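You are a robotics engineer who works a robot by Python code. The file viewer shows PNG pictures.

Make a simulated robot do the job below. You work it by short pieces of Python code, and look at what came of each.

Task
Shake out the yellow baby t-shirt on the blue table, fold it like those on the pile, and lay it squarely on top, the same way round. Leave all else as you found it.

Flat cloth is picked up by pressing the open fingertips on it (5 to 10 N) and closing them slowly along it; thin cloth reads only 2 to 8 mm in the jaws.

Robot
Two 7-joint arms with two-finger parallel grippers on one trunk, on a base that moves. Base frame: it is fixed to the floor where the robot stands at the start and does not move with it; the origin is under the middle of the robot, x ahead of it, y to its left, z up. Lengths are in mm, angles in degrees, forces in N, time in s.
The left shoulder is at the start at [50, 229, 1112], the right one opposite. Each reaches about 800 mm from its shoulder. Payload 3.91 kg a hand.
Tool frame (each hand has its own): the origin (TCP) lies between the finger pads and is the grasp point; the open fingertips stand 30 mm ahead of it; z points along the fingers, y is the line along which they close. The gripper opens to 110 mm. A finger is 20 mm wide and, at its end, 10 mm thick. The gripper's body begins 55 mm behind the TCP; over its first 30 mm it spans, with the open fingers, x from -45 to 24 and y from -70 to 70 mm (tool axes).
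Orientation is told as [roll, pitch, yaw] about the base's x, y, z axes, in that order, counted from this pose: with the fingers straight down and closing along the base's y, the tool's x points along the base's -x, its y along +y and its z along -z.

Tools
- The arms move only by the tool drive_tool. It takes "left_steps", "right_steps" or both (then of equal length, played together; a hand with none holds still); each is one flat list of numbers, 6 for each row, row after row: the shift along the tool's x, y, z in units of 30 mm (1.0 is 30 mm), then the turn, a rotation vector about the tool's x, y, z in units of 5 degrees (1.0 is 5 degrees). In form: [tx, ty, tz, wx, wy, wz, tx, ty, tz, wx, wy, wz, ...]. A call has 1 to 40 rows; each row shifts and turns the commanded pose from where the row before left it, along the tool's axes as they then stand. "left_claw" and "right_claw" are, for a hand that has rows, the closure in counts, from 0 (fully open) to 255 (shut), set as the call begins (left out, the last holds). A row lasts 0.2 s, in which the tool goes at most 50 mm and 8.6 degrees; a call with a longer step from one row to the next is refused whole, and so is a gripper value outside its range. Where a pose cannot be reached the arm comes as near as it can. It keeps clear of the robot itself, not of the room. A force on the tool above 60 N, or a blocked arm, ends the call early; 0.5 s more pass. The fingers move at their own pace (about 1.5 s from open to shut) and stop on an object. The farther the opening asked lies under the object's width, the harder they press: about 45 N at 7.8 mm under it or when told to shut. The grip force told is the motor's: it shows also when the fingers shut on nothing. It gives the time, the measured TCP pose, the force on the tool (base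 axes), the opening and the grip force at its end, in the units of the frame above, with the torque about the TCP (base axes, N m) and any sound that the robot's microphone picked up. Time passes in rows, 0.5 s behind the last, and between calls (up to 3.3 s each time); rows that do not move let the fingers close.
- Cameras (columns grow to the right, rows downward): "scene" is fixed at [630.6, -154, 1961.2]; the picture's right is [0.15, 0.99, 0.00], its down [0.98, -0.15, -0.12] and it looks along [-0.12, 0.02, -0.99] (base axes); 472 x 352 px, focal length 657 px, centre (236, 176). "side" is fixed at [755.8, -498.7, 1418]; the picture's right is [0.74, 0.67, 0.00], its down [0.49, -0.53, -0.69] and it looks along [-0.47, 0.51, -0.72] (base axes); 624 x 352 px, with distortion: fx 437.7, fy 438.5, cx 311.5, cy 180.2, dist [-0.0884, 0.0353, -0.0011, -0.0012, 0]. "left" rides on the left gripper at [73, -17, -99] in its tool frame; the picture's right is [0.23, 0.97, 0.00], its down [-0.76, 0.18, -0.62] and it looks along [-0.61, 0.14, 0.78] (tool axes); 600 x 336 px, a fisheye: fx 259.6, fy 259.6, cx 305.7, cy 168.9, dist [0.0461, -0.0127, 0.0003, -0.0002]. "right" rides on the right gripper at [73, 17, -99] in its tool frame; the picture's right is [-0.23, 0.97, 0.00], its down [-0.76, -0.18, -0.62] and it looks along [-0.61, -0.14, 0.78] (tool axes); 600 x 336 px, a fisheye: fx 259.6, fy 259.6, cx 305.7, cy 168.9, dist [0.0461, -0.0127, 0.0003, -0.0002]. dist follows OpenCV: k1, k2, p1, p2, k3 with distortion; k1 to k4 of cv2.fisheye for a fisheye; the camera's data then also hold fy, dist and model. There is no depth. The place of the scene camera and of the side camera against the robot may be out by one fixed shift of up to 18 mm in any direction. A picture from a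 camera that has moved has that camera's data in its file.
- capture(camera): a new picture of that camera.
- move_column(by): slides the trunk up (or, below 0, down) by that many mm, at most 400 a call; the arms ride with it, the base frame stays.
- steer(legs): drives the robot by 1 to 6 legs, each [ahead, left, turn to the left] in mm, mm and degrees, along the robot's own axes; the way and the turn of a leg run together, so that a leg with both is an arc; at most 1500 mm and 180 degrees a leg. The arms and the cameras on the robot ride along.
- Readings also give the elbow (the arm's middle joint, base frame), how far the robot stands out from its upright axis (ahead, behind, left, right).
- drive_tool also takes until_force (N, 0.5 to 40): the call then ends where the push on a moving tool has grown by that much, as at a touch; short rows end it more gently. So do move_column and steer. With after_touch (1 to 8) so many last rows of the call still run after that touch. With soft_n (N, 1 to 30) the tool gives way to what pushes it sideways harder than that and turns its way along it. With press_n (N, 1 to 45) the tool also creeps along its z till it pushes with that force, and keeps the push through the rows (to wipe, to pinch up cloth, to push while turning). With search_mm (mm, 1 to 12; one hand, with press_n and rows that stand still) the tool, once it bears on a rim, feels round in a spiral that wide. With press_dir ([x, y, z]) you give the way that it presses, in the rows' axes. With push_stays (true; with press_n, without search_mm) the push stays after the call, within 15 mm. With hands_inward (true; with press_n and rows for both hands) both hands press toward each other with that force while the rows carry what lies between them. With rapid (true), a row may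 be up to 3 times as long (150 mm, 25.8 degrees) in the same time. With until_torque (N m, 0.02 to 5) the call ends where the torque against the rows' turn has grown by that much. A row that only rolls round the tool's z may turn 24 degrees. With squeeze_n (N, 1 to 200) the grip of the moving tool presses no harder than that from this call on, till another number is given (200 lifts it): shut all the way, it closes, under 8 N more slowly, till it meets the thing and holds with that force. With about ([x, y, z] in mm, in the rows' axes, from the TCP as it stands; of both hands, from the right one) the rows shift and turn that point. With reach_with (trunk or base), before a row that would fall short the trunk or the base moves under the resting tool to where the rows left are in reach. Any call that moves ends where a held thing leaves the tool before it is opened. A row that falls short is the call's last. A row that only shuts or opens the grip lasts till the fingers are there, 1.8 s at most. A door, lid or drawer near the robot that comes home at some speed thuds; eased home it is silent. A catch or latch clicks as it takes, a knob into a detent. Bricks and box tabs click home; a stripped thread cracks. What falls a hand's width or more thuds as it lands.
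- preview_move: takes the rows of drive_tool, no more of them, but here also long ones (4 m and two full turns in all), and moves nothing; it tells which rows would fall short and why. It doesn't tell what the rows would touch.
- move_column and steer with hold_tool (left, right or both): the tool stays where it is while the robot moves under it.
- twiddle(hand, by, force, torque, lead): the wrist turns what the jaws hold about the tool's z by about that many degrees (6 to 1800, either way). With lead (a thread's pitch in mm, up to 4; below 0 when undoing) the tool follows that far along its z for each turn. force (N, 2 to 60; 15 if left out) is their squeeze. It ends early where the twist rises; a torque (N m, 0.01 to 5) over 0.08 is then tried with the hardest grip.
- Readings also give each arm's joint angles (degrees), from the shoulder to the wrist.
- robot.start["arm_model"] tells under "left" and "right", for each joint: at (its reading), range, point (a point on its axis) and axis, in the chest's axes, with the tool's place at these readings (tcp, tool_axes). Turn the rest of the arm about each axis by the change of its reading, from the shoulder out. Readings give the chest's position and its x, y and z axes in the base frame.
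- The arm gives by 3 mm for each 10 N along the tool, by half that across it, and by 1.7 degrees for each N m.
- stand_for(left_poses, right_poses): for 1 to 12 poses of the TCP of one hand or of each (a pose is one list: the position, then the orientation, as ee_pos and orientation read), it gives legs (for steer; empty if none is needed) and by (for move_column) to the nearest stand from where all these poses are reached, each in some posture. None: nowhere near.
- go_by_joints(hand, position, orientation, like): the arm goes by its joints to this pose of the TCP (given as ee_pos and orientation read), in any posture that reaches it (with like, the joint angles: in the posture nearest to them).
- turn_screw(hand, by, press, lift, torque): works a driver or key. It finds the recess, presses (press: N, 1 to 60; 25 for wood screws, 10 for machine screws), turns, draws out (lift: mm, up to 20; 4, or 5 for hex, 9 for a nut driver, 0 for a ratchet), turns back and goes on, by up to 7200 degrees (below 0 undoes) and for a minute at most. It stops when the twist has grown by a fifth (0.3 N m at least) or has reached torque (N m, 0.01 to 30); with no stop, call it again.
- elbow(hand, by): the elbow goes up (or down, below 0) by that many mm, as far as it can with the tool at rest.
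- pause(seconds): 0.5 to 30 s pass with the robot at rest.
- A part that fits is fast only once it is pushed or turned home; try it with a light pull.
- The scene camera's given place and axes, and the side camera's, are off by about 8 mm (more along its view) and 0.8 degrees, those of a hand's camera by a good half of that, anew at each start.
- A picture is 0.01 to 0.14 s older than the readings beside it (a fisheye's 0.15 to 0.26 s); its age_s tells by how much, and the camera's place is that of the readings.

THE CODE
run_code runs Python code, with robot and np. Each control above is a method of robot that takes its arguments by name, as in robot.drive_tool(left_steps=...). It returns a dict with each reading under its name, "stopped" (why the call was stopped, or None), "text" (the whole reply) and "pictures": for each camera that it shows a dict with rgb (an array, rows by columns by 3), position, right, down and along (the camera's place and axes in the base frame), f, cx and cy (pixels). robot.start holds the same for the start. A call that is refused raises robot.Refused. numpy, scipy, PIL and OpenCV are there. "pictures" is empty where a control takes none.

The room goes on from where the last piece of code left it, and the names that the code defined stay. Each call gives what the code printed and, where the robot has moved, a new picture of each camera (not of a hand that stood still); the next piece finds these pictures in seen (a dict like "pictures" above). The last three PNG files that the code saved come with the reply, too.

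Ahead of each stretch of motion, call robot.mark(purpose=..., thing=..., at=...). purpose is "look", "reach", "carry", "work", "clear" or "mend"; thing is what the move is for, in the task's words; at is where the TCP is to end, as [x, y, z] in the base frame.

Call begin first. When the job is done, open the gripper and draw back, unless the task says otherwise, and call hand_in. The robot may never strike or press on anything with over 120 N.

Request:
begin()

```text
The code runs in /workdir/runs/start0.
t: 0.0
left_ee_pos: [462.2, 105.0, 1029.7]
left_orientation: [-0.1, 0.3, 0.2]
left_force: [0.0, 0.0, 0.0]
left_wrist_torque: [0.0, 0.0, 0.0]
left_opening: 109.9
left_gripper_force: 0.0
left_joint angles: [97.8, 29.5, -80.9, 94.3, -81.8, 102.4, -113.6]
left_elbow: [326.0, 365.1, 1153.0]
right_ee_pos: [369.6, -305.1, 1029.1]
right_orientation: [0.5, 0.3, -0.2]
right_force: [0.0, 0.0, 0.0]
right_wrist_torque: [0.0, 0.0, 0.0]
right_opening: 109.9
right_gripper_force: 0.0
right_joint angles: [-19.2, 126.3, 24.3, 118.4, -58.4, 75.1, -141.8]
right_elbow: [129.9, -473.9, 1286.2]
trunk travel left (down, up): [-332.0, 171.0]
robot x, y, heading: [0.4, -0.9, -0.4]
stands out: [510.0, 300.0, 430.0, 550.0]
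chest position: [0.0, 0.0, 1111.9]
chest axes: [[1.0, 0.0, 0.0], [0.0, 1.0, 0.0], [0.0, 0.0, 1.0]]
at 0 s; pictures: scene, right, left, side
```

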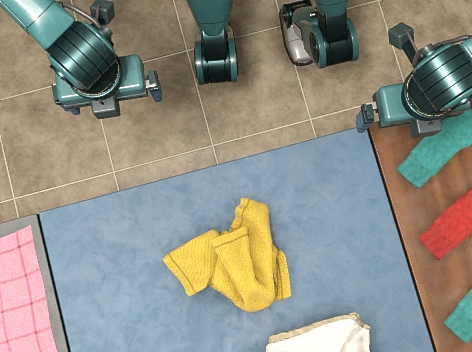

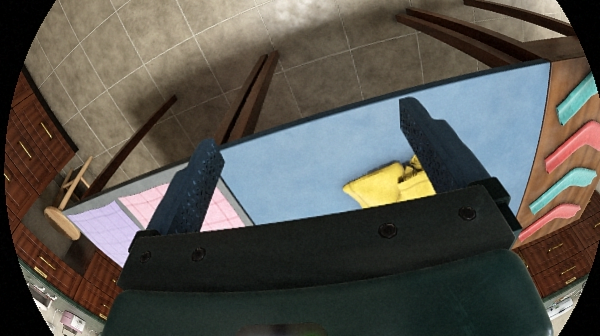

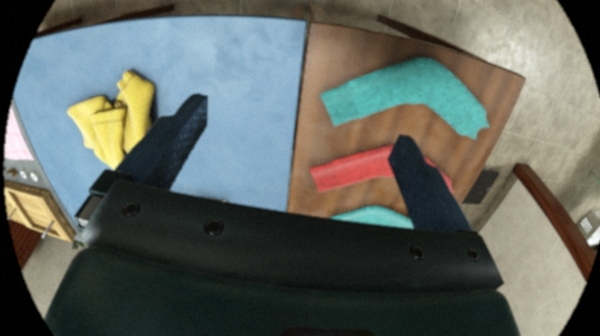

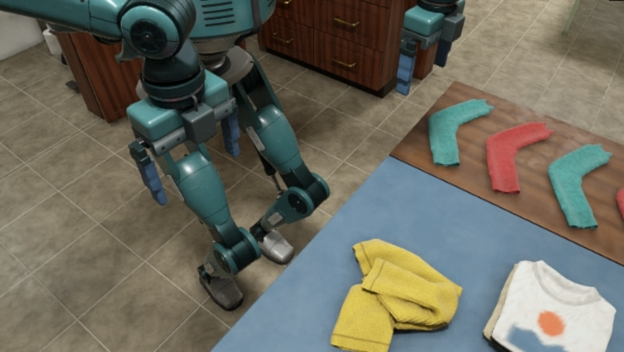

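```python
import numpy as np, cv2, os
from PIL import Image
print(os.getcwd())
S=robot.start
print(S.keys())
for k,v in S['pictures'].items():
    print(k,{a:(b if a!='rgb' else b.shape) for a,b in v.items()})
print(S['arm_model'])
print(S['text'])
def save(name,rgb,scale=2,crop=None):
    im=Image.fromarray(np.asarray(rgb).astype(np.uint8))
    if crop: im=im.crop(crop)
    im=im.resize((int(im.width*scale),int(im.height*scale)),Image.LANCZOS)
    im.save(name)
save('scene.png',S['pictures']['scene']['rgb'],3)
save('side.png',S['pictures']['side']['rgb'],2.5)
save('left.png',S['pictures']['left']['rgb'],2.5)
```

```text
/workdir/runs/start0
dict_keys(['stopped', 'text', 't', 'left_ee_pos', 'left_orientation', 'left_force', 'left_wrist_torque', 'left_opening', 'left_gripper_force', 'left_joint angles', 'left_elbow', 'right_ee_pos', 'right_orientation', 'right_force', 'right_wrist_torque', 'right_opening', 'right_gripper_force', 'right_joint angles', 'right_elbow', 'trunk travel left (down, up)', 'robot x, y, heading', 'stands out', 'chest position', 'chest axes', 'pictures', 'arm_model'])
scene {'position': array([ 630.6, -154. , 1961.2]), 'right': array([0.1549, 0.9879, 0.    ]), 'down': array([ 0.9803, -0.1537, -0.1238]), 'along': array([-0.1224,  0.0192, -0.9923]), 'f': 656.8, 'cx': 236.0, 'cy': 176.0, 'age_s': 0.036, 'rgb': (352, 472, 3)}
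right {'position': array([ 296.5, -289.1, 1128.7]), 'right': array([0.2303, 0.9731, 0.0068]), 'down': array([ 0.764 , -0.1852,  0.6181]), 'along': array([ 0.6027, -0.1372, -0.7861]), 'f': 259.6, 'cx': 305.7, 'cy': 168.9, 'fy': 259.6, 'dist': array([ 0.0461, -0.0127,  0.0003, -0.0002]), 'model': 'fisheye', 'age_s': 0.188, 'rgb': (336, 600, 3)}
left {'position': array([ 390. ,   88. , 1129.3]), 'right': array([-2.305e-01,  9.730e-01, -1.000e-04]), 'down': array([0.7637, 0.181 , 0.6196]), 'along': array([ 0.6029,  0.1427, -0.785 ]), 'f': 259.6, 'cx': 305.7, 'cy': 168.9, 'fy': 259.6, 'dist': array([ 0.0461, -0.0127,  0.0003, -0.0002]), 'model': 'fisheye', 'age_s': 0.217, 'rgb': (336, 600, 3)}
side {'position': array([ 755.8, -498.7, 1418. ]), 'right': array([0.7391, 0.6736, 0.    ]), 'down': array([ 0.4862, -0.5334, -0.6922]), 'along': array([-0.4663,  0.5116, -0.7217]), 'f': 437.7, 'cx': 311.5, 'cy': 180.2, 'fy': 438.5, 'dist': array([-0.0884,  0.0353, -0.0011, -0.0012,  0.    ]), 'model': 'radial', 'age_s': 0.052, 'rgb': (352, 624, 3)}
{'left': {'at': [97.76, 29.53, -80.87, 94.26, -81.84, 102.37, -113.64], 'range': [[-66.0, 170.0], [-23.0, 147.0], [-147.0, 147.0], [2.0, 144.0], [-164.0, 164.0], [-115.0, 115.0], [-172.0, 172.0]], 'point': [[50.0, 164.6, 0.0], [50.0, 229.0, 0.0], [130.2, 274.8, 10.9], [326.5, 364.6, 40.9], [382.3, 287.4, 64.0], [463.0, 105.2, 107.6], [462.7, 105.1, 52.6]], 'axis': [[0.0, -1.0, 0.0], [-0.135, 0.0, 0.9908], [-0.8621, -0.4929, -0.1175], [0.2108, -0.1381, -0.9677], [-0.3955, 0.8933, -0.2136], [0.9148, 0.4039, -0.005], [0.0048, 0.0014, 1.0]], 'slides': [False, False, False, False, False, False, False], 'tcp': [462.1, 104.9, -82.4], 'tool_axes': [[-1.0, -0.0031, 0.0048], [-0.0031, 1.0, -0.0014], [-0.0048, -0.0014, -1.0]]}, 'right': {'at': [-19.24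, 126.35, 24.25, 118.4, -58.44, 75.13, -141.79], 'range': [[-66.0, 170.0], [-23.0, 147.0], [-147.0, 147.0], [2.0, 144.0], [-164.0, 164.0], [-115.0, 115.0], [-172.0, 172.0]], 'point': [[50.0, -164.6, 0.0], [50.0, -229.0, 0.0], [68.2, -303.9, 52.0], [129.9, -473.8, 173.7], [215.6, -428.3, 159.1], [370.7, -306.5, 107.0], [370.4, -306.1, 52.0]], 'axis': [[0.0, -1.0, 0.0], [-0.9442, 0.0, 0.3295], [0.1953, -0.8054, 0.5596], [-0.1459, 0.5404, 0.8287], [0.7603, 0.5972, -0.2556], [-0.6157, 0.7879, 0.0094], [-0.0049, 0.0081, -1.0]], 'slides': [False, False, False, False, False, False, False], 'tcp': [369.7, -305.0, -83.0], 'tool_axes': [[-1.0, 0.0036, 0.005], [0.0036, 1.0, 0.0081], [-0.0049, 0.0081, -1.0]]}}
t: 0.0
left_ee_pos: [462.2, 105.0, 1029.7]
left_orientation: [-0.1, 0.3, 0.2]
left_force: [0.0, 0.0, 0.0]
left_wrist_torque: [0.0, 0.0, 0.0]
left_opening: 109.9
left_gripper_force: 0.0
left_joint angles: [97.8, 29.5, -80.9, 94.3, -81.8, 102.4, -113.6]
left_elbow: [326.0, 365.1, 1153.0]
right_ee_pos: [369.6, -305.1, 1029.1]
right_orientation: [0.5, 0.3, -0.2]
right_force: [0.0, 0.0, 0.0]
right_wrist_torque: [0.0, 0.0, 0.0]
right_opening: 109.9
right_gripper_force: 0.0
right_joint angles: [-19.2, 126.3, 24.3, 118.4, -58.4, 75.1, -141.8]
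right_elbow: [129.9, -473.9, 1286.2]
trunk travel left (down, up): [-332.0, 171.0]
robot x, y, heading: [0.4, -0.9, -0.4]
stands out: [510.0, 300.0, 430.0, 550.0]
chest position: [0.0, 0.0, 1111.9]
chest axes: [[1.0, 0.0, 0.0], [0.0, 1.0, 0.0], [0.0, 0.0, 1.0]]
at 0 s; pictures: scene.png, side.png, left.png
```

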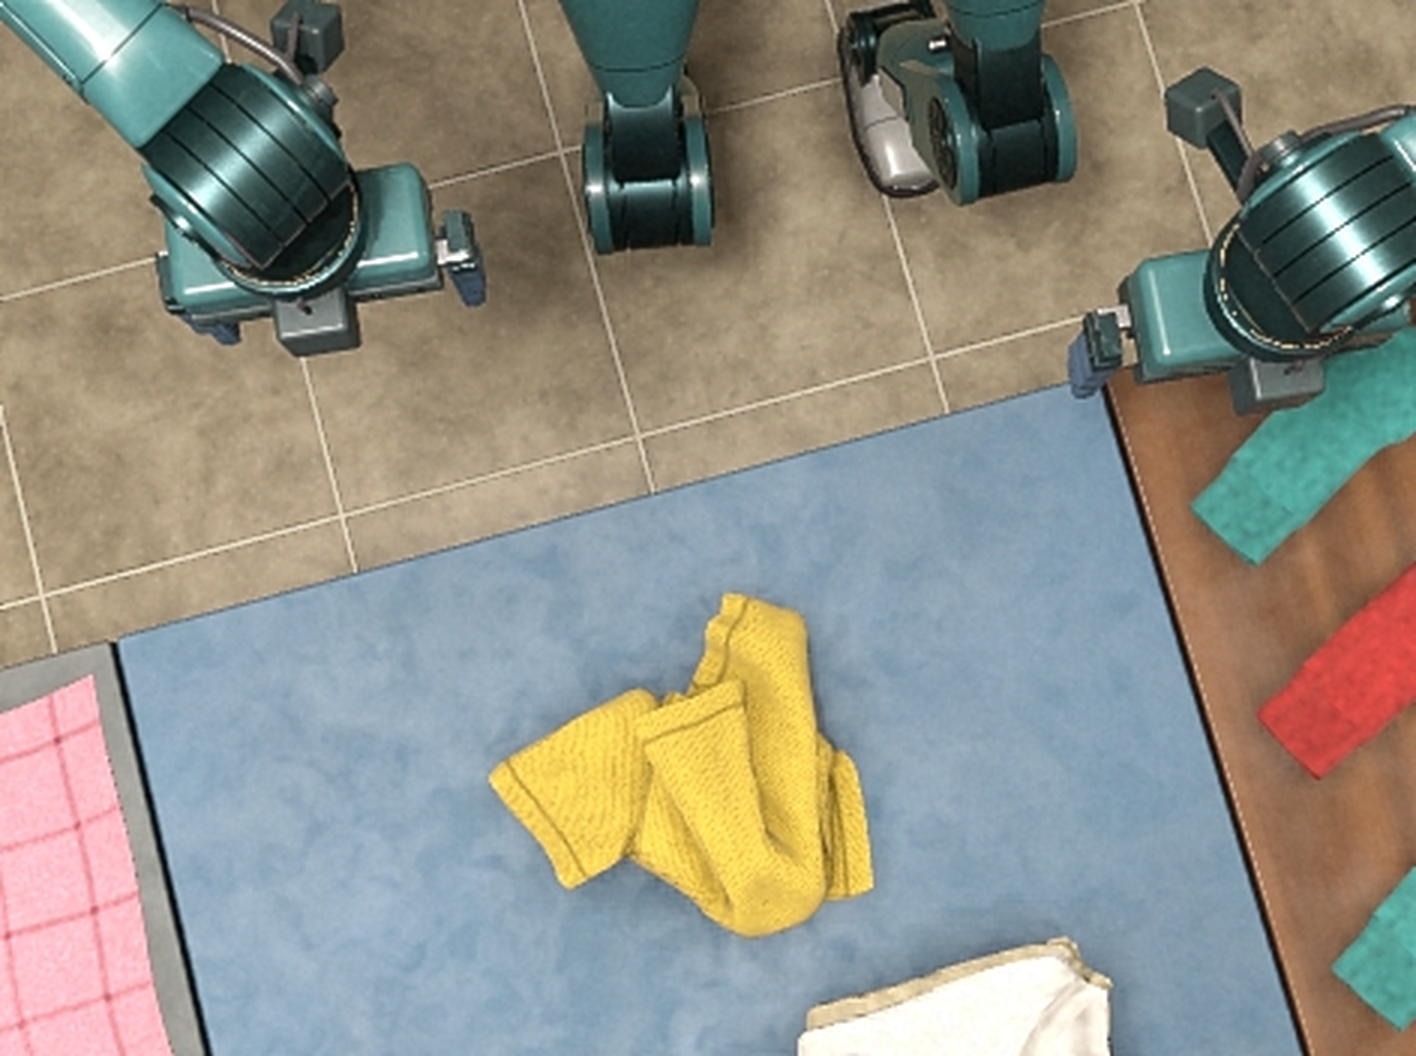

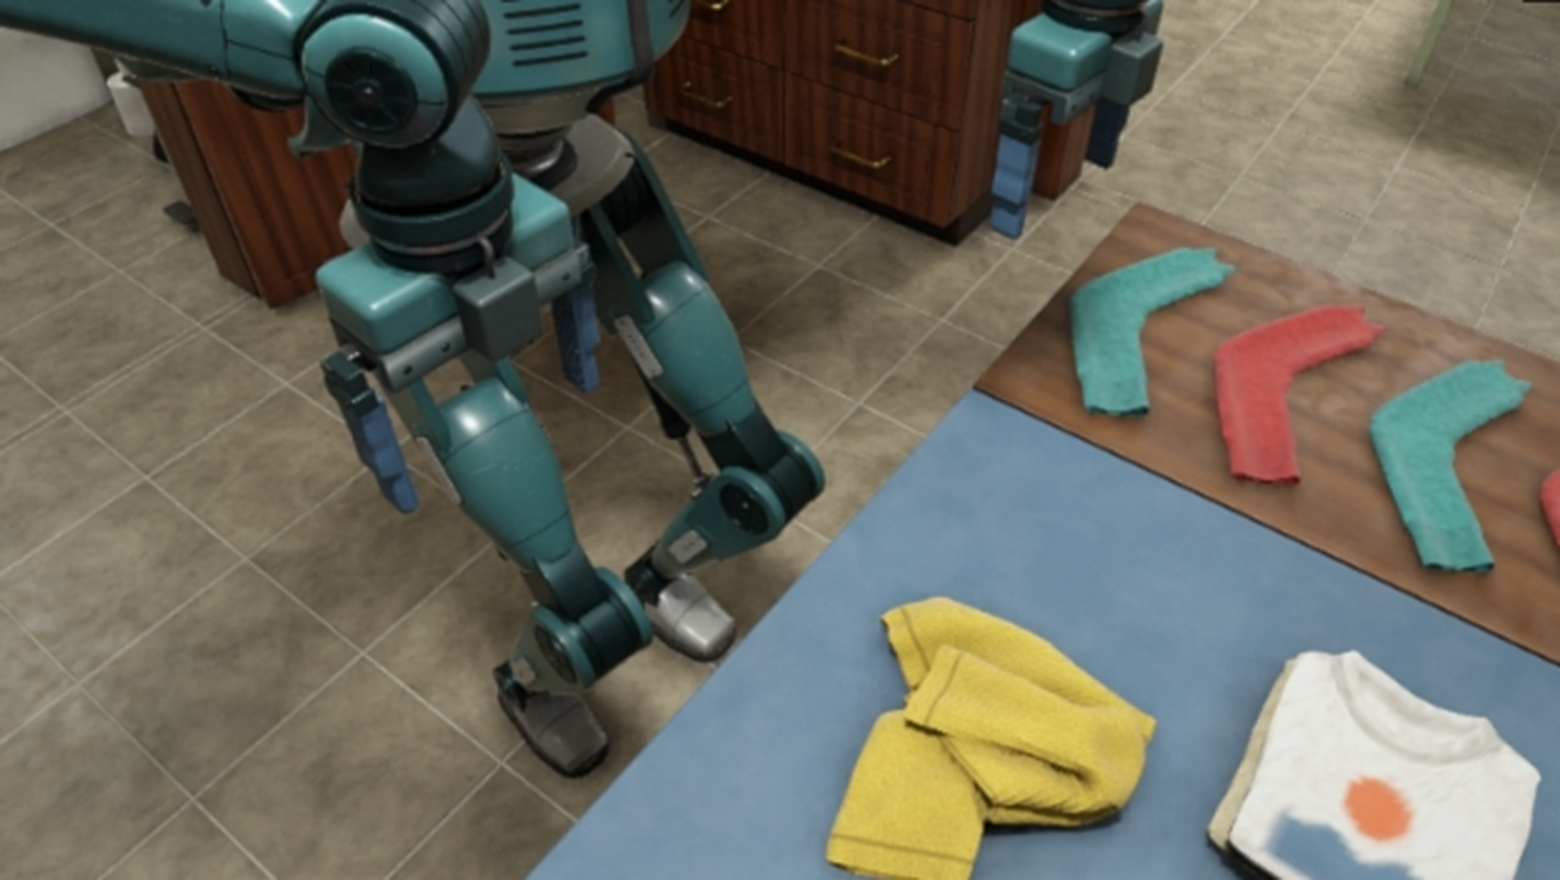

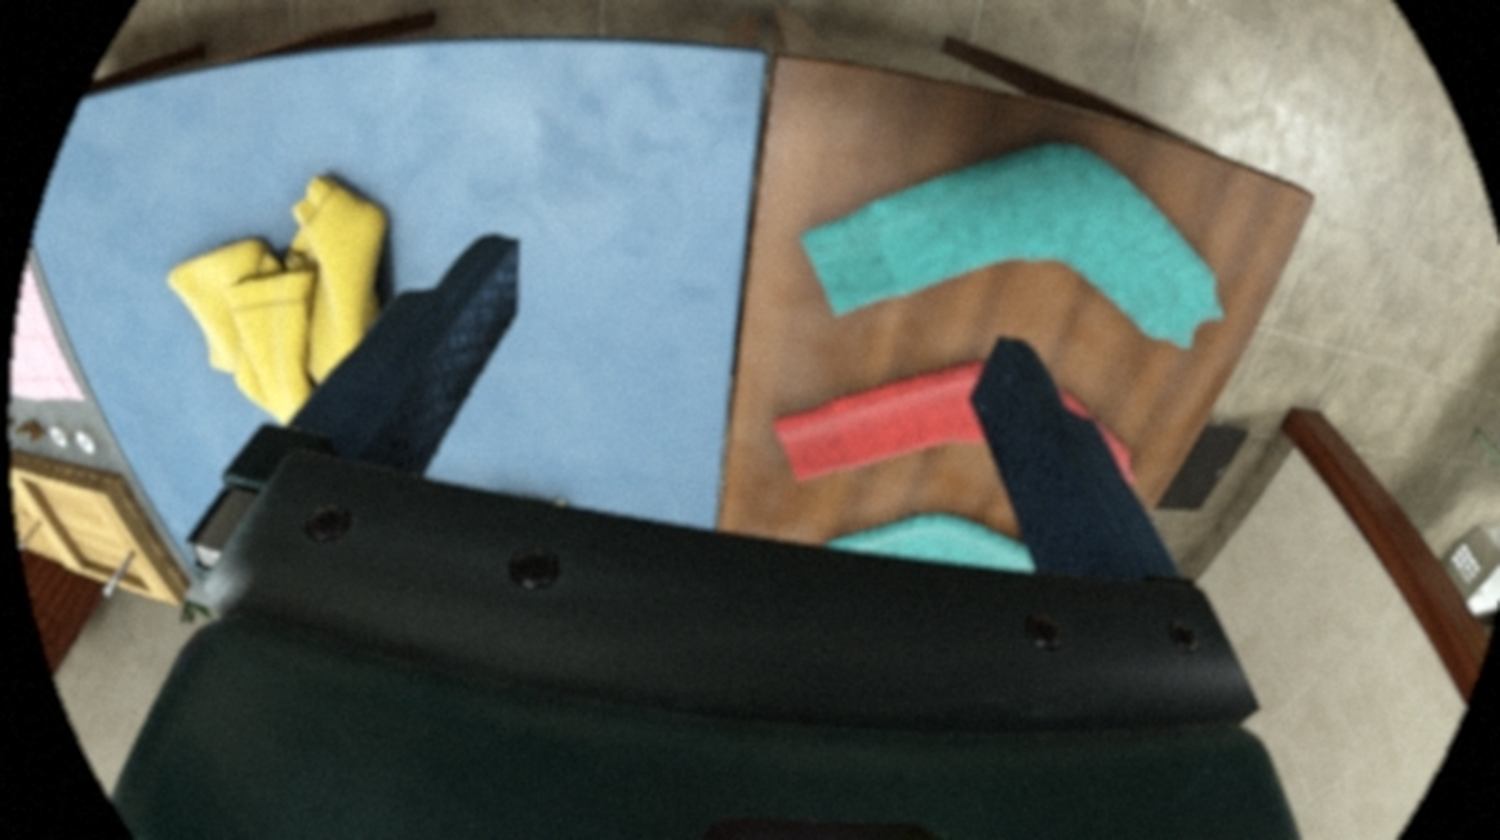

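```python
def project(cam,P):
    P=np.atleast_2d(np.asarray(P,float))
    d=P-cam['position']
    x=d@cam['right']; y=d@cam['down']; z=d@cam['along']
    fx=cam['f']; fy=cam.get('fy',fx)
    m=cam.get('model')
    if m=='fisheye':
        r=np.hypot(x,y); th=np.arctan2(r,z); k=cam['dist']
        td=th*(1+k[0]*th**2+k[1]*th**4+k[2]*th**6+k[3]*th**8)
        s=td/np.maximum(r,1e-9)
        return np.c_[fx*x*s+cam['cx'],fy*y*s+cam['cy']]
    a=x/z;b=y/z
    if m=='radial':
        k1,k2,p1,p2,k3=cam['dist']; r2=a*a+b*b
        s=1+k1*r2+k2*r2**2+k3*r2**3
        a,b=a*s+2*p1*a*b+p2*(r2+2*a*a), b*s+p1*(r2+2*b*b)+2*p2*a*b
    return np.c_[fx*a+cam['cx'],fy*b+cam['cy']]
def ray(cam,uv):
    u,v=uv; fx=cam['f']; fy=cam.get('fy',fx); m=cam.get('model')
    a=(u-cam['cx'])/fx; b=(v-cam['cy'])/fy
    if m=='fisheye':
        td=np.hypot(a,b); k=cam['dist']; th=td
        for i in range(30): th=td/(1+k[0]*th**2+k[1]*th**4+k[2]*th**6+k[3]*th**8)
        d=np.array([np.sin(th)*a/max(td,1e-9),np.sin(th)*b/max(td,1e-9),np.cos(th)])
    elif m=='radial':
        K=np.array([[fx,0,cam['cx']],[0,fy,cam['cy']],[0,0,1]])
        p=cv2.undistortPoints(np.array([[[u,v]]],float),K,np.array(cam['dist']))[0,0]
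        d=np.array([p[0],p[1],1])
    else: d=np.array([a,b,1])
    w=d[0]*cam['right']+d[1]*cam['down']+d[2]*cam['along']
    return w/np.linalg.norm(w)
def onz(cam,uv,z):
    w=ray(cam,uv); return cam['position']+w*(z-cam['position'][2])/w[2]
def tri(obs):
    A=np.zeros((3,3));b=np.zeros(3)
    for cam,uv in obs:
        w=ray(cam,uv); M=np.eye(3)-np.outer(w,w); A+=M; b+=M@cam['position']
    P=np.linalg.solve(A,b)
    return P,[np.round(project(c,P)[0]-uv,1) for c,uv in obs]
P0=S['pictures']
np.set_printoptions(precision=1,suppress=True)
sc,sd,lf,rt=P0['scene'],P0['side'],P0['left'],P0['right']
print('corner',tri([(sc,(1102/3,378/3)),(sd,(974/2.5,390/2.5)),(lf,(768/2.5,53/2.5))]))
print('sock1',tri([(sc,(1193/3,511/3)),(sd,(1088/2.5,412/2.5)),(lf,(803/2.5,237/2.5))]))
print('sock1b',tri([(sc,(1255/3,564/3)),(sd,(1148/2.5,413/2.5)),(lf,(838/2.5,316/2.5))]))
print('sock2',tri([(sc,(1259/3,715/3)),(sd,(1233/2.5,477/2.5)),(lf,(775/2.5,423/2.5))]))
print('sleeve',tri([(sc,(490/3,777/3)),(sd,(828/2.5,860/2.5)),(lf,(168/2.5,277/2.5)),(rt,(342,188))]))
print('tip',tri([(sc,(726/3,595/3)),(sd,(882/2.5,618/2.5)),(lf,(312/2.5,180/2.5))]))
print('top a',tri([(sc,(740/3,680/3)),(sd,(943/2.5,647/2.5)),(lf,(313/2.5,271/2.5))]))
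print('top b',tri([(sc,(636/3,718/3)),(sd,(906/2.5,716/2.5)),(lf,(229/2.5,287/2.5))]))
print('pile',tri([(sc,(1062/3,940/3)),(sd,(1296/2.5,658/2.5))]))
print('pile',tri([(sc,(808/3,1012/3)),(sd,(1208/2.5,832/2.5))]))
print('corner r',tri([(sc,(118/3,640/3)),(rt,(222,180))]))
```

```text
corner (array([428.4, 106.4, 795.6]), [array([-6.2, -2. ]), array([ 1.1, -0.3]), array([6. , 4.7])])
sock1 (array([516.9, 146.3, 797.7]), [array([-5.6, -1.9]), array([2.2, 0.3]), array([4.7, 2.2])])
sock1b (array([555.7, 176.6, 801.3]), [array([-5. , -1.1]), array([ 2.6, -0.1]), array([3.8, 0.5])])
sock2 (array([641.9, 161.2, 799.7]), [array([-6. , -1.9]), array([ 3.5, -0.1]), array([3.8, 0.5])])
sleeve (array([ 605.7, -288. ,  805.4]), [array([-5.3, -3.3]), array([1.8, 2.7]), array([ 1.6, -1.2]), array([4.6, 2. ])])
tip (array([ 524.1, -135. ,  815.5]), [array([-4.7, -2.6]), array([ 2.8, -0.8]), array([2.8, 1.8])])
top a (array([ 574.2, -133.8,  827.8]), [array([-4.2, -3.1]), array([ 3.9, -0.1]), array([1.9, 0.8])])
top b (array([ 588.3, -195.2,  837.8]), [array([-3.7, -2.3]), array([ 2.8, -0.6]), array([1.9, 1. ])])
pile (array([751. ,  32.5, 800.6]), [array([-1.2, -3.1]), array([3.3, 1.2])])
pile (array([ 766.2, -119.7,  801.5]), [array([-1.6, -4.3]), array([5.1, 2.1])])
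corner r (array([ 505.7, -469.2,  843.6]), [array([2.4, 0.5]), array([-2.7,  0.2])])
at 0 s; pictures: none, as the robot has not moved
```

```python
def ortho(cam,z,x0=380,x1=1050,y0=-520,y1=220,s=1.6,grid=True,img=None):
    # top view as the robot sees it: up = +x, left = +y
    H=int((x1-x0)*s);W=int((y1-y0)*s)
    X=x1-(np.arange(H)+.5)/s; Y=y1-(np.arange(W)+.5)/s
    XX,YY=np.meshgrid(X,Y,indexing='ij')
    P=np.c_[XX.ravel(),YY.ravel(),np.full(XX.size,z)]
    uv=project(cam,P).astype(np.float32)
    im=cv2.remap(np.ascontiguousarray(cam['rgb'] if img is None else img),(uv[:,0]-.5).reshape(H,W),(uv[:,1]-.5).reshape(H,W),cv2.INTER_CUBIC)
    im=np.ascontiguousarray(im)
    if grid:
        ov=im.copy()
        for x in range(int(np.ceil(x0/50))*50,int(x1),50):
            r=int((x1-x)*s); cv2.line(ov,(0,r),(W,r),(255,255,255),1); cv2.putText(im,str(x),(2,r-2),0,.45,(255,0,0),1);cv2.putText(ov,str(x),(2,r-2),0,.45,(255,0,0),1)
        for y in range(int(np.ceil(y0/50))*50,int(y1),50):
            c=int((y1-y)*s); cv2.line(ov,(c,0),(c,H),(255,255,255),1); cv2.putText(im,str(y),(c+2,12),0,.45,(255,0,0),1);cv2.putText(ov,str(y),(c+2,12),0,.45,(255,0,0),1)
        im=cv2.addWeighted(im,.75,ov,.25,0)
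    return im
def avgcap(name,n=8):
    ims=[];
    for i in range(n):
        r=robot.capture(camera=name); c=r['pictures'][name]; ims.append(c['rgb'].astype(float))
    c=dict(c); c['rgb']=np.clip(np.mean(ims,0),0,255).astype(np.uint8); return c
r=robot.capture(camera='scene'); print(r['text'])
Image.fromarray(ortho(sc,800)).save('o_scene.png')
Image.fromarray(ortho(sd,810)).save('o_side.png')
save('side_pile.png',sd['rgb'],6,(460,240,624,352))
```

```text
taken
at 0 s; pictures: o_scene.png, o_side.png, side_pile.png
```

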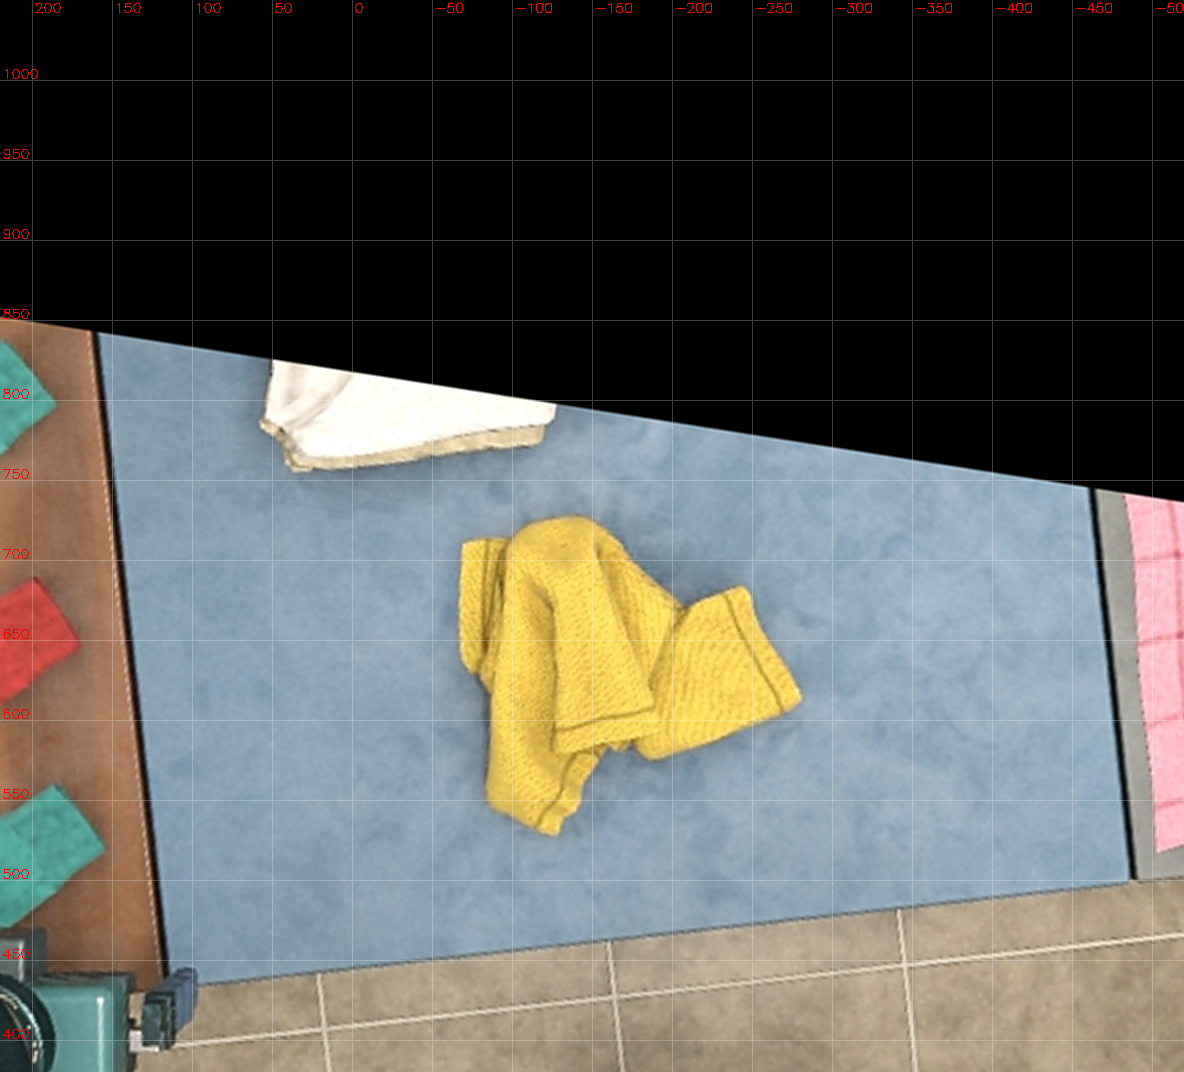

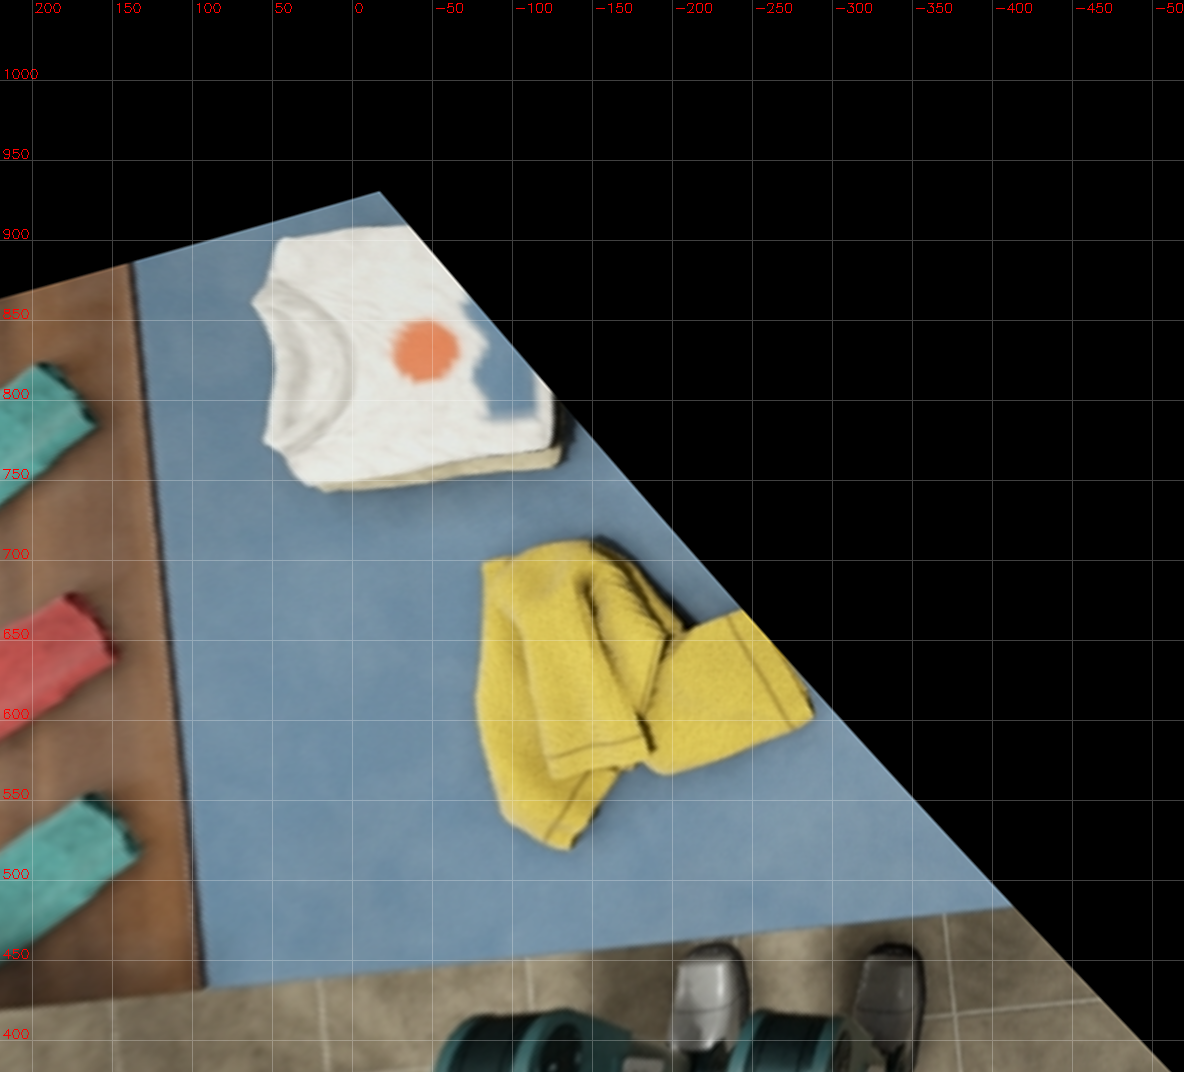

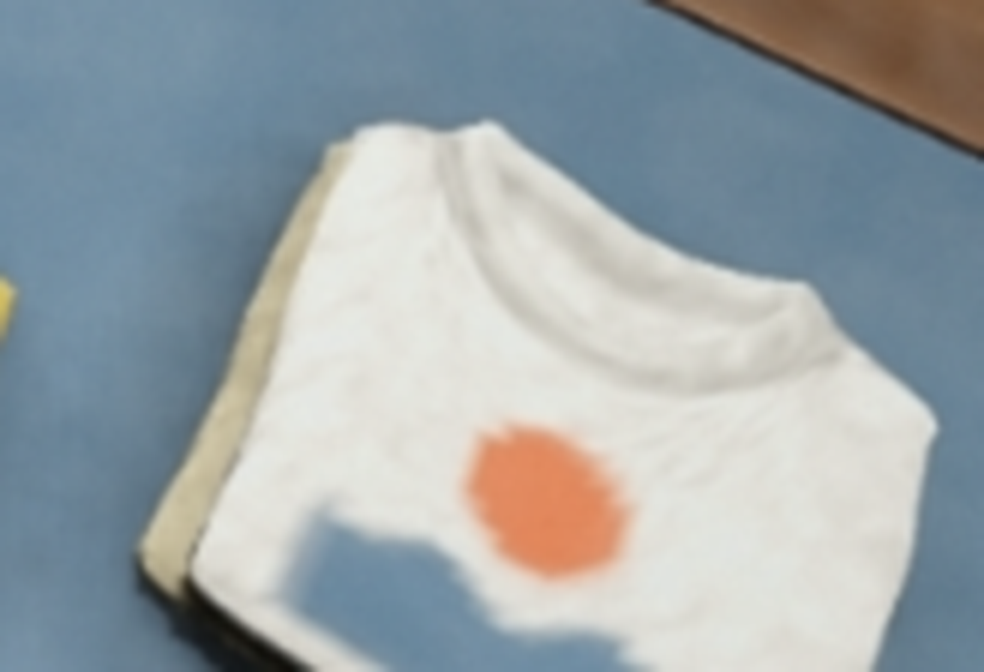

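```python
sc=avgcap('scene',10); sd=avgcap('side',10); lf=avgcap('left',10); rt=avgcap('right',10)
save('a.png',sc['rgb'],8,(150,185,310,325))
save('b.png',sd['rgb'],8,(320,225,475,352))
a=Image.fromarray(lf['rgb']).crop((55,55,175,180)).resize((840,875),Image.LANCZOS)
b=Image.fromarray(rt['rgb']).crop((330,140,450,220)).resize((840,560),Image.LANCZOS)
c=Image.new('RGB',(1680,875)); c.paste(a,(0,0)); c.paste(b,(840,0)); c.save('c.png')
```

```text
at 0 s; pictures: a.png, b.png, c.png
```

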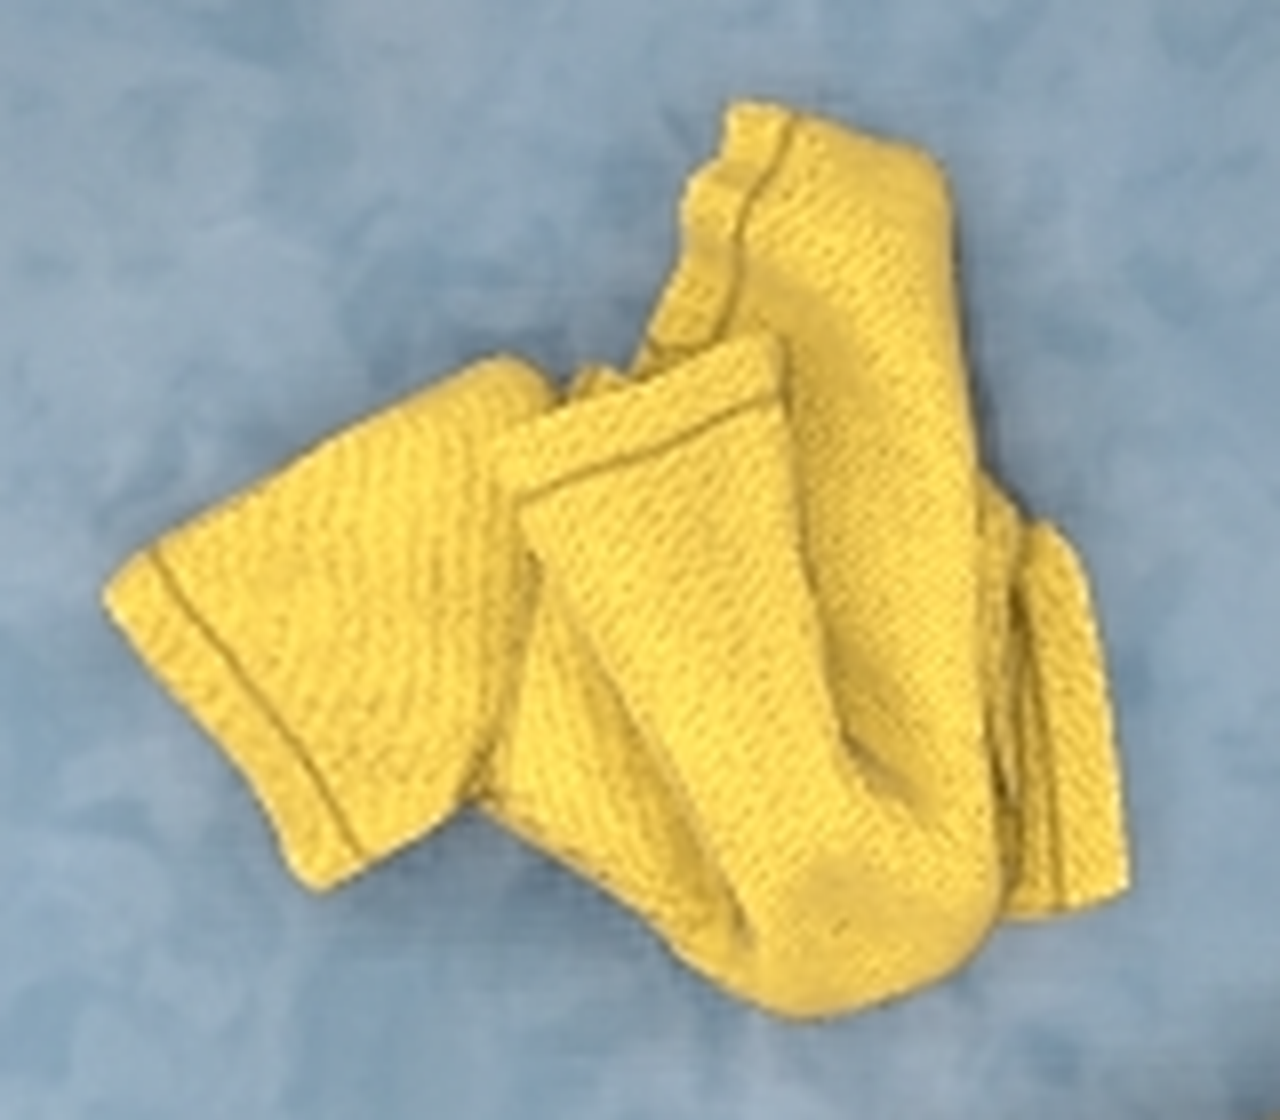

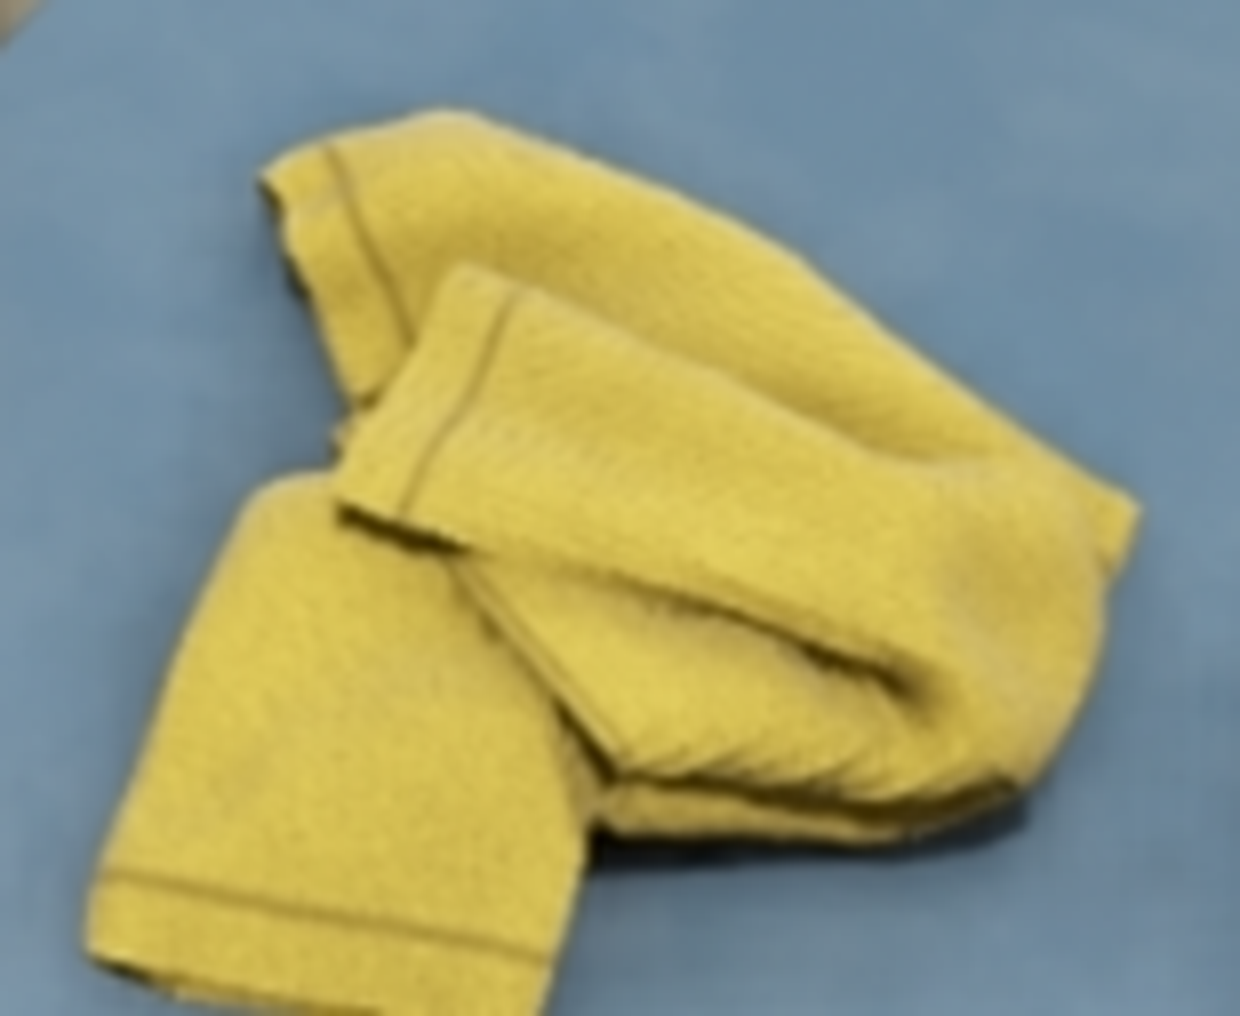

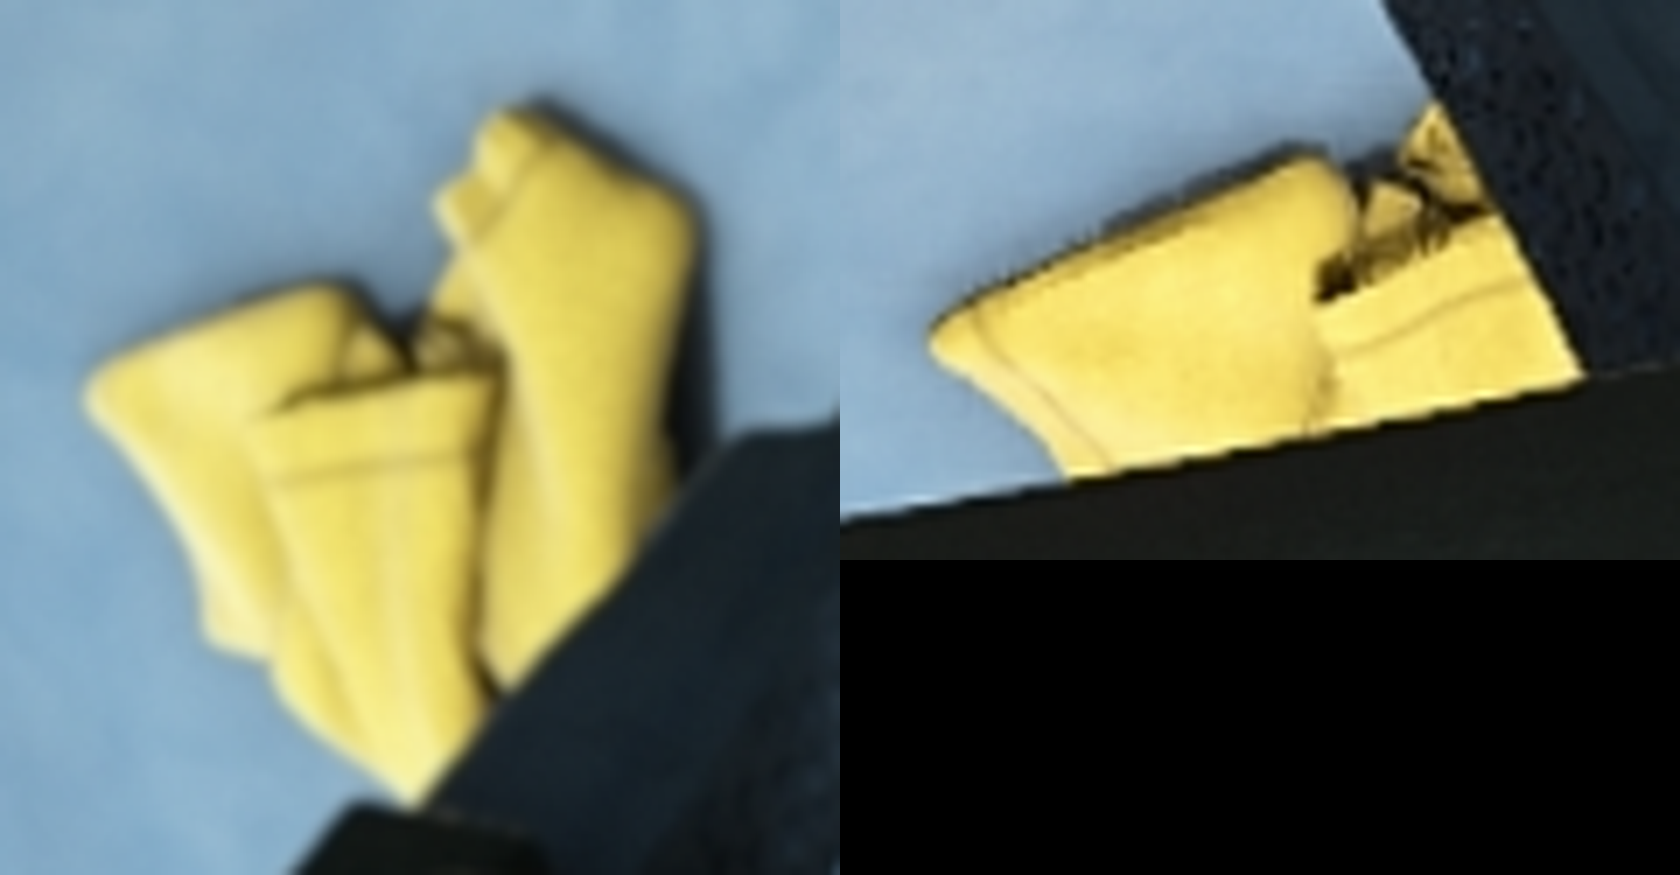

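```python
from scipy.spatial.transform import Rotation as Rot
from scipy.optimize import least_squares
R0=np.diag([-1.,1,-1])
def Rof(o): return Rot.from_euler('xyz',o,degrees=True).as_matrix()@R0
def oof(R): return Rot.from_matrix(R@R0.T).as_euler('xyz',degrees=True)
AM=S['arm_model']
print(Rof(S['left_orientation']).T.round(4).tolist(),AM['left']['tool_axes'])
def fk(h,q,full=False):
    m=AM[h]; R=np.eye(3); t=np.zeros(3); pts=[]
    for i in range(7):
        p=np.array(m['point'][i]); a=np.array(m['axis'][i]); a=a/np.linalg.norm(a)
        pts.append(R@p+t)
        Ri=Rot.from_rotvec(a*np.radians(q[i]-m['at'][i])).as_matrix()
        t=t+R@(p-Ri@p); R=R@Ri
    P=R@np.array(m['tcp'])+t; Rt=R@np.array(m['tool_axes']).T
    return (P,Rt,np.array(pts)) if full else (P,Rt)
for h in ('left','right'):
    P,Rt,pts=fk(h,AM[h]['at'],True); print(h,P,np.linalg.norm(pts[3]-pts[1]),np.linalg.norm(pts[5]-pts[3]))
print('knee R',tri([(sc,(648/3,200/3)),(sd,(590/2.5,632/2.5))]))
print('knee L',tri([(sc,(1012/3,150/3)),(sd,(775/2.5,492/2.5))]))
print('foot L',tri([(sc,(905/3,185/3)),(sd,(715/2.5,650/2.5))]))
save('right.png',rt['rgb'],2.5)
print(robot.stand_for(left_poses=[[670,-80,825,0,0,90],[890,45,850,0,0,0],[520,-60,825,0,0,90]],right_poses=[[620,-260,825,0,0,-90],[820,-380,825,0,0,0],[520,-450,825,0,0,-90],[765,45,850,0,0,0]]))
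```

```text
[[-1.0, -0.0035, 0.0052], [-0.0035, 1.0, -0.0017], [-0.0052, -0.0018, -1.0]] [[-1.0, -0.0031, 0.0048], [-0.0031, 1.0, -0.0014], [-0.0048, -0.0014, -1.0]]
left [462.1 104.9 -82.4] 310.6644813943171 300.61520254305174
right [ 369.7 -305.   -83. ] 310.6167091448881 300.70387426835725
knee R (array([ 170.3, -138.1,  448.8]), [array([-3.4, -3. ]), array([4. , 0.5])])
knee L (array([164.5, 160. , 419.1]), [array([-3.2, -3.5]), array([3.7, 0.7])])
foot L (array([ 61.6, 132.7,   0.8]), [array([-2.2, -2.4]), array([2.6, 0.5])])
{'stopped': None, 'text': 'legs: None\nby: None', 'legs': None, 'by': None, 'pictures': {}}
at 0 s; pictures: scene, side, right.png
```

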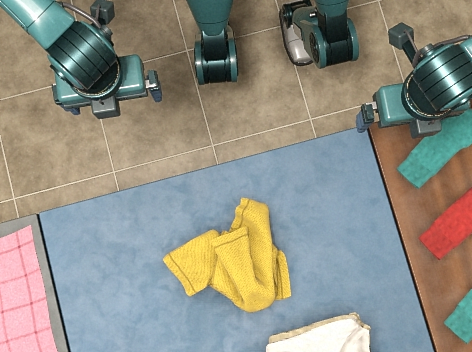

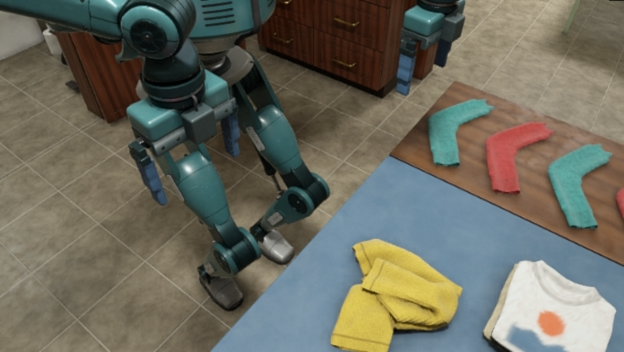

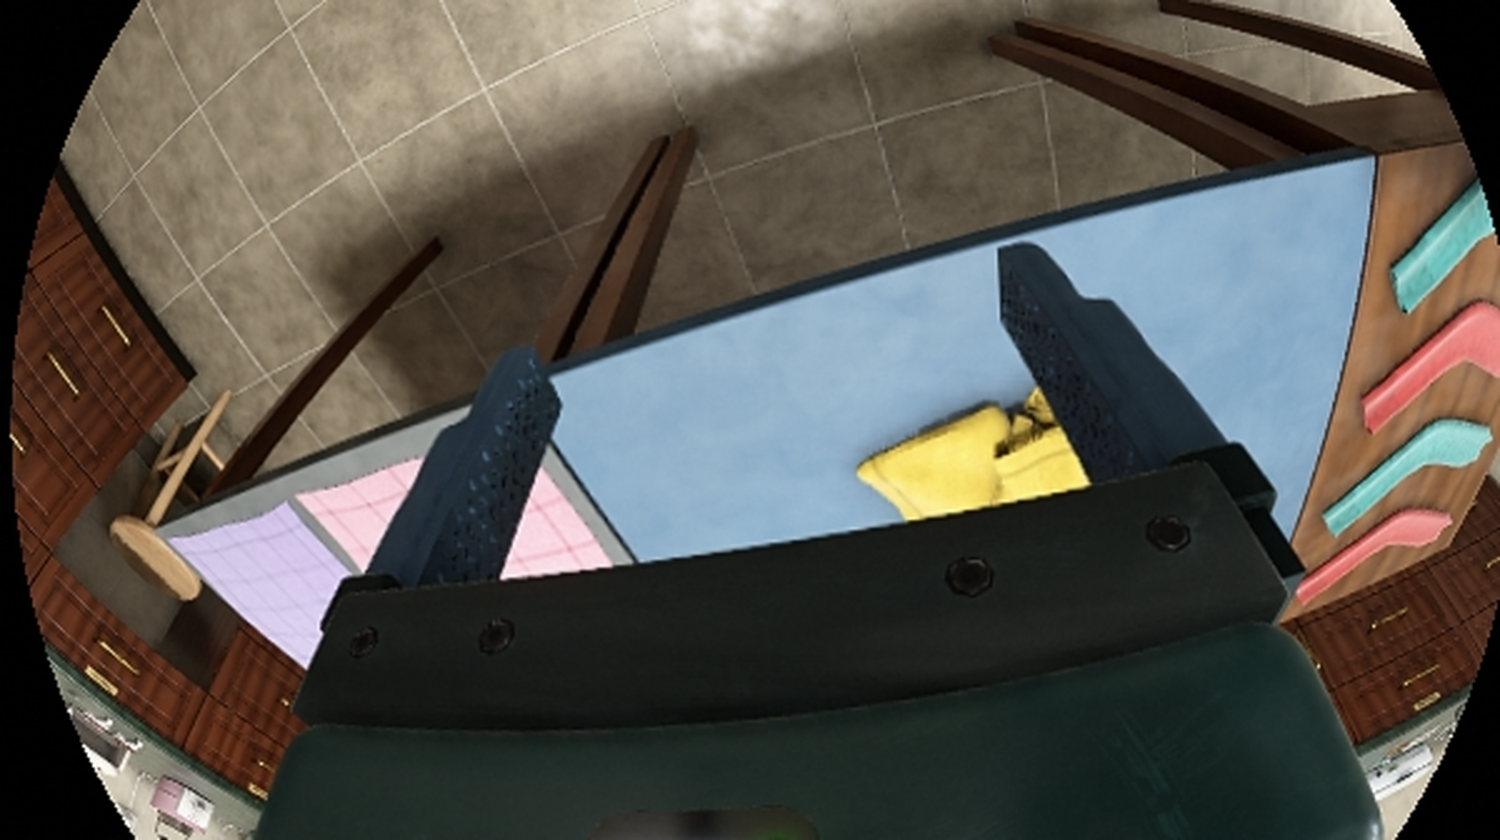

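```python
LOG=[]   # readings with pictures, for calibration
def keep(r,pics=None):
    global last
    last=r
    return r
def brief(r):
    for k in ('stopped','t','left_ee_pos','left_orientation','left_force','left_opening','left_gripper_force','left_joint angles','right_ee_pos','right_orientation','right_force','right_opening','right_gripper_force','right_joint angles','robot x, y, heading','chest position'):
        if k in r: print(k,r[k],end='; ' if not k.endswith('angles') and k!='t' else '\n')
    print()
cal0=dict(scene=sc,side=sd,left=lf,right=rt,read={k:v for k,v in S.items() if k not in('pictures','arm_model')})
robot.mark(purpose='reach',thing='yellow baby t-shirt',at=[655,-105,1030])
r=keep(robot.steer(legs=[[193,-272,6.4]]))
print(r['text'])
```

```text
t: 3.0
left_ee_pos: [652.1, -99.9, 1030.1]
left_orientation: [-0.1, 0.3, 7.1]
left_force: [-0.2, 0.0, 0.3]
left_wrist_torque: [0.01, -0.02, -0.03]
left_opening: 109.9
left_gripper_force: 0.0
left_joint angles: [97.8, 29.5, -80.9, 94.2, -81.8, 102.4, -113.6]
left_elbow: [486.1, 141.1, 1153.0]
right_ee_pos: [610.0, -518.3, 1029.4]
right_orientation: [0.5, 0.3, 6.8]
right_force: [-0.2, 0.3, 0.2]
right_wrist_torque: [-0.03, -0.02, 0.0]
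right_opening: 109.9
right_gripper_force: 0.1
right_joint angles: [-19.2, 126.3, 24.3, 118.4, -58.4, 75.1, -141.8]
right_elbow: [393.0, -715.1, 1285.9]
trunk travel left (down, up): [-332.0, 171.0]
robot x, y, heading: [204.7, -260.1, 6.9]
stands out: [510.0, 300.0, 430.0, 550.0]
chest position: [206.1, -260.2, 1112.3]
chest axes: [[0.9926, 0.1212, 0.0004], [-0.1212, 0.9926, -0.0005], [-0.0005, 0.0004, 1.0]]
at 3 s; pictures: scene, right, left, side
```

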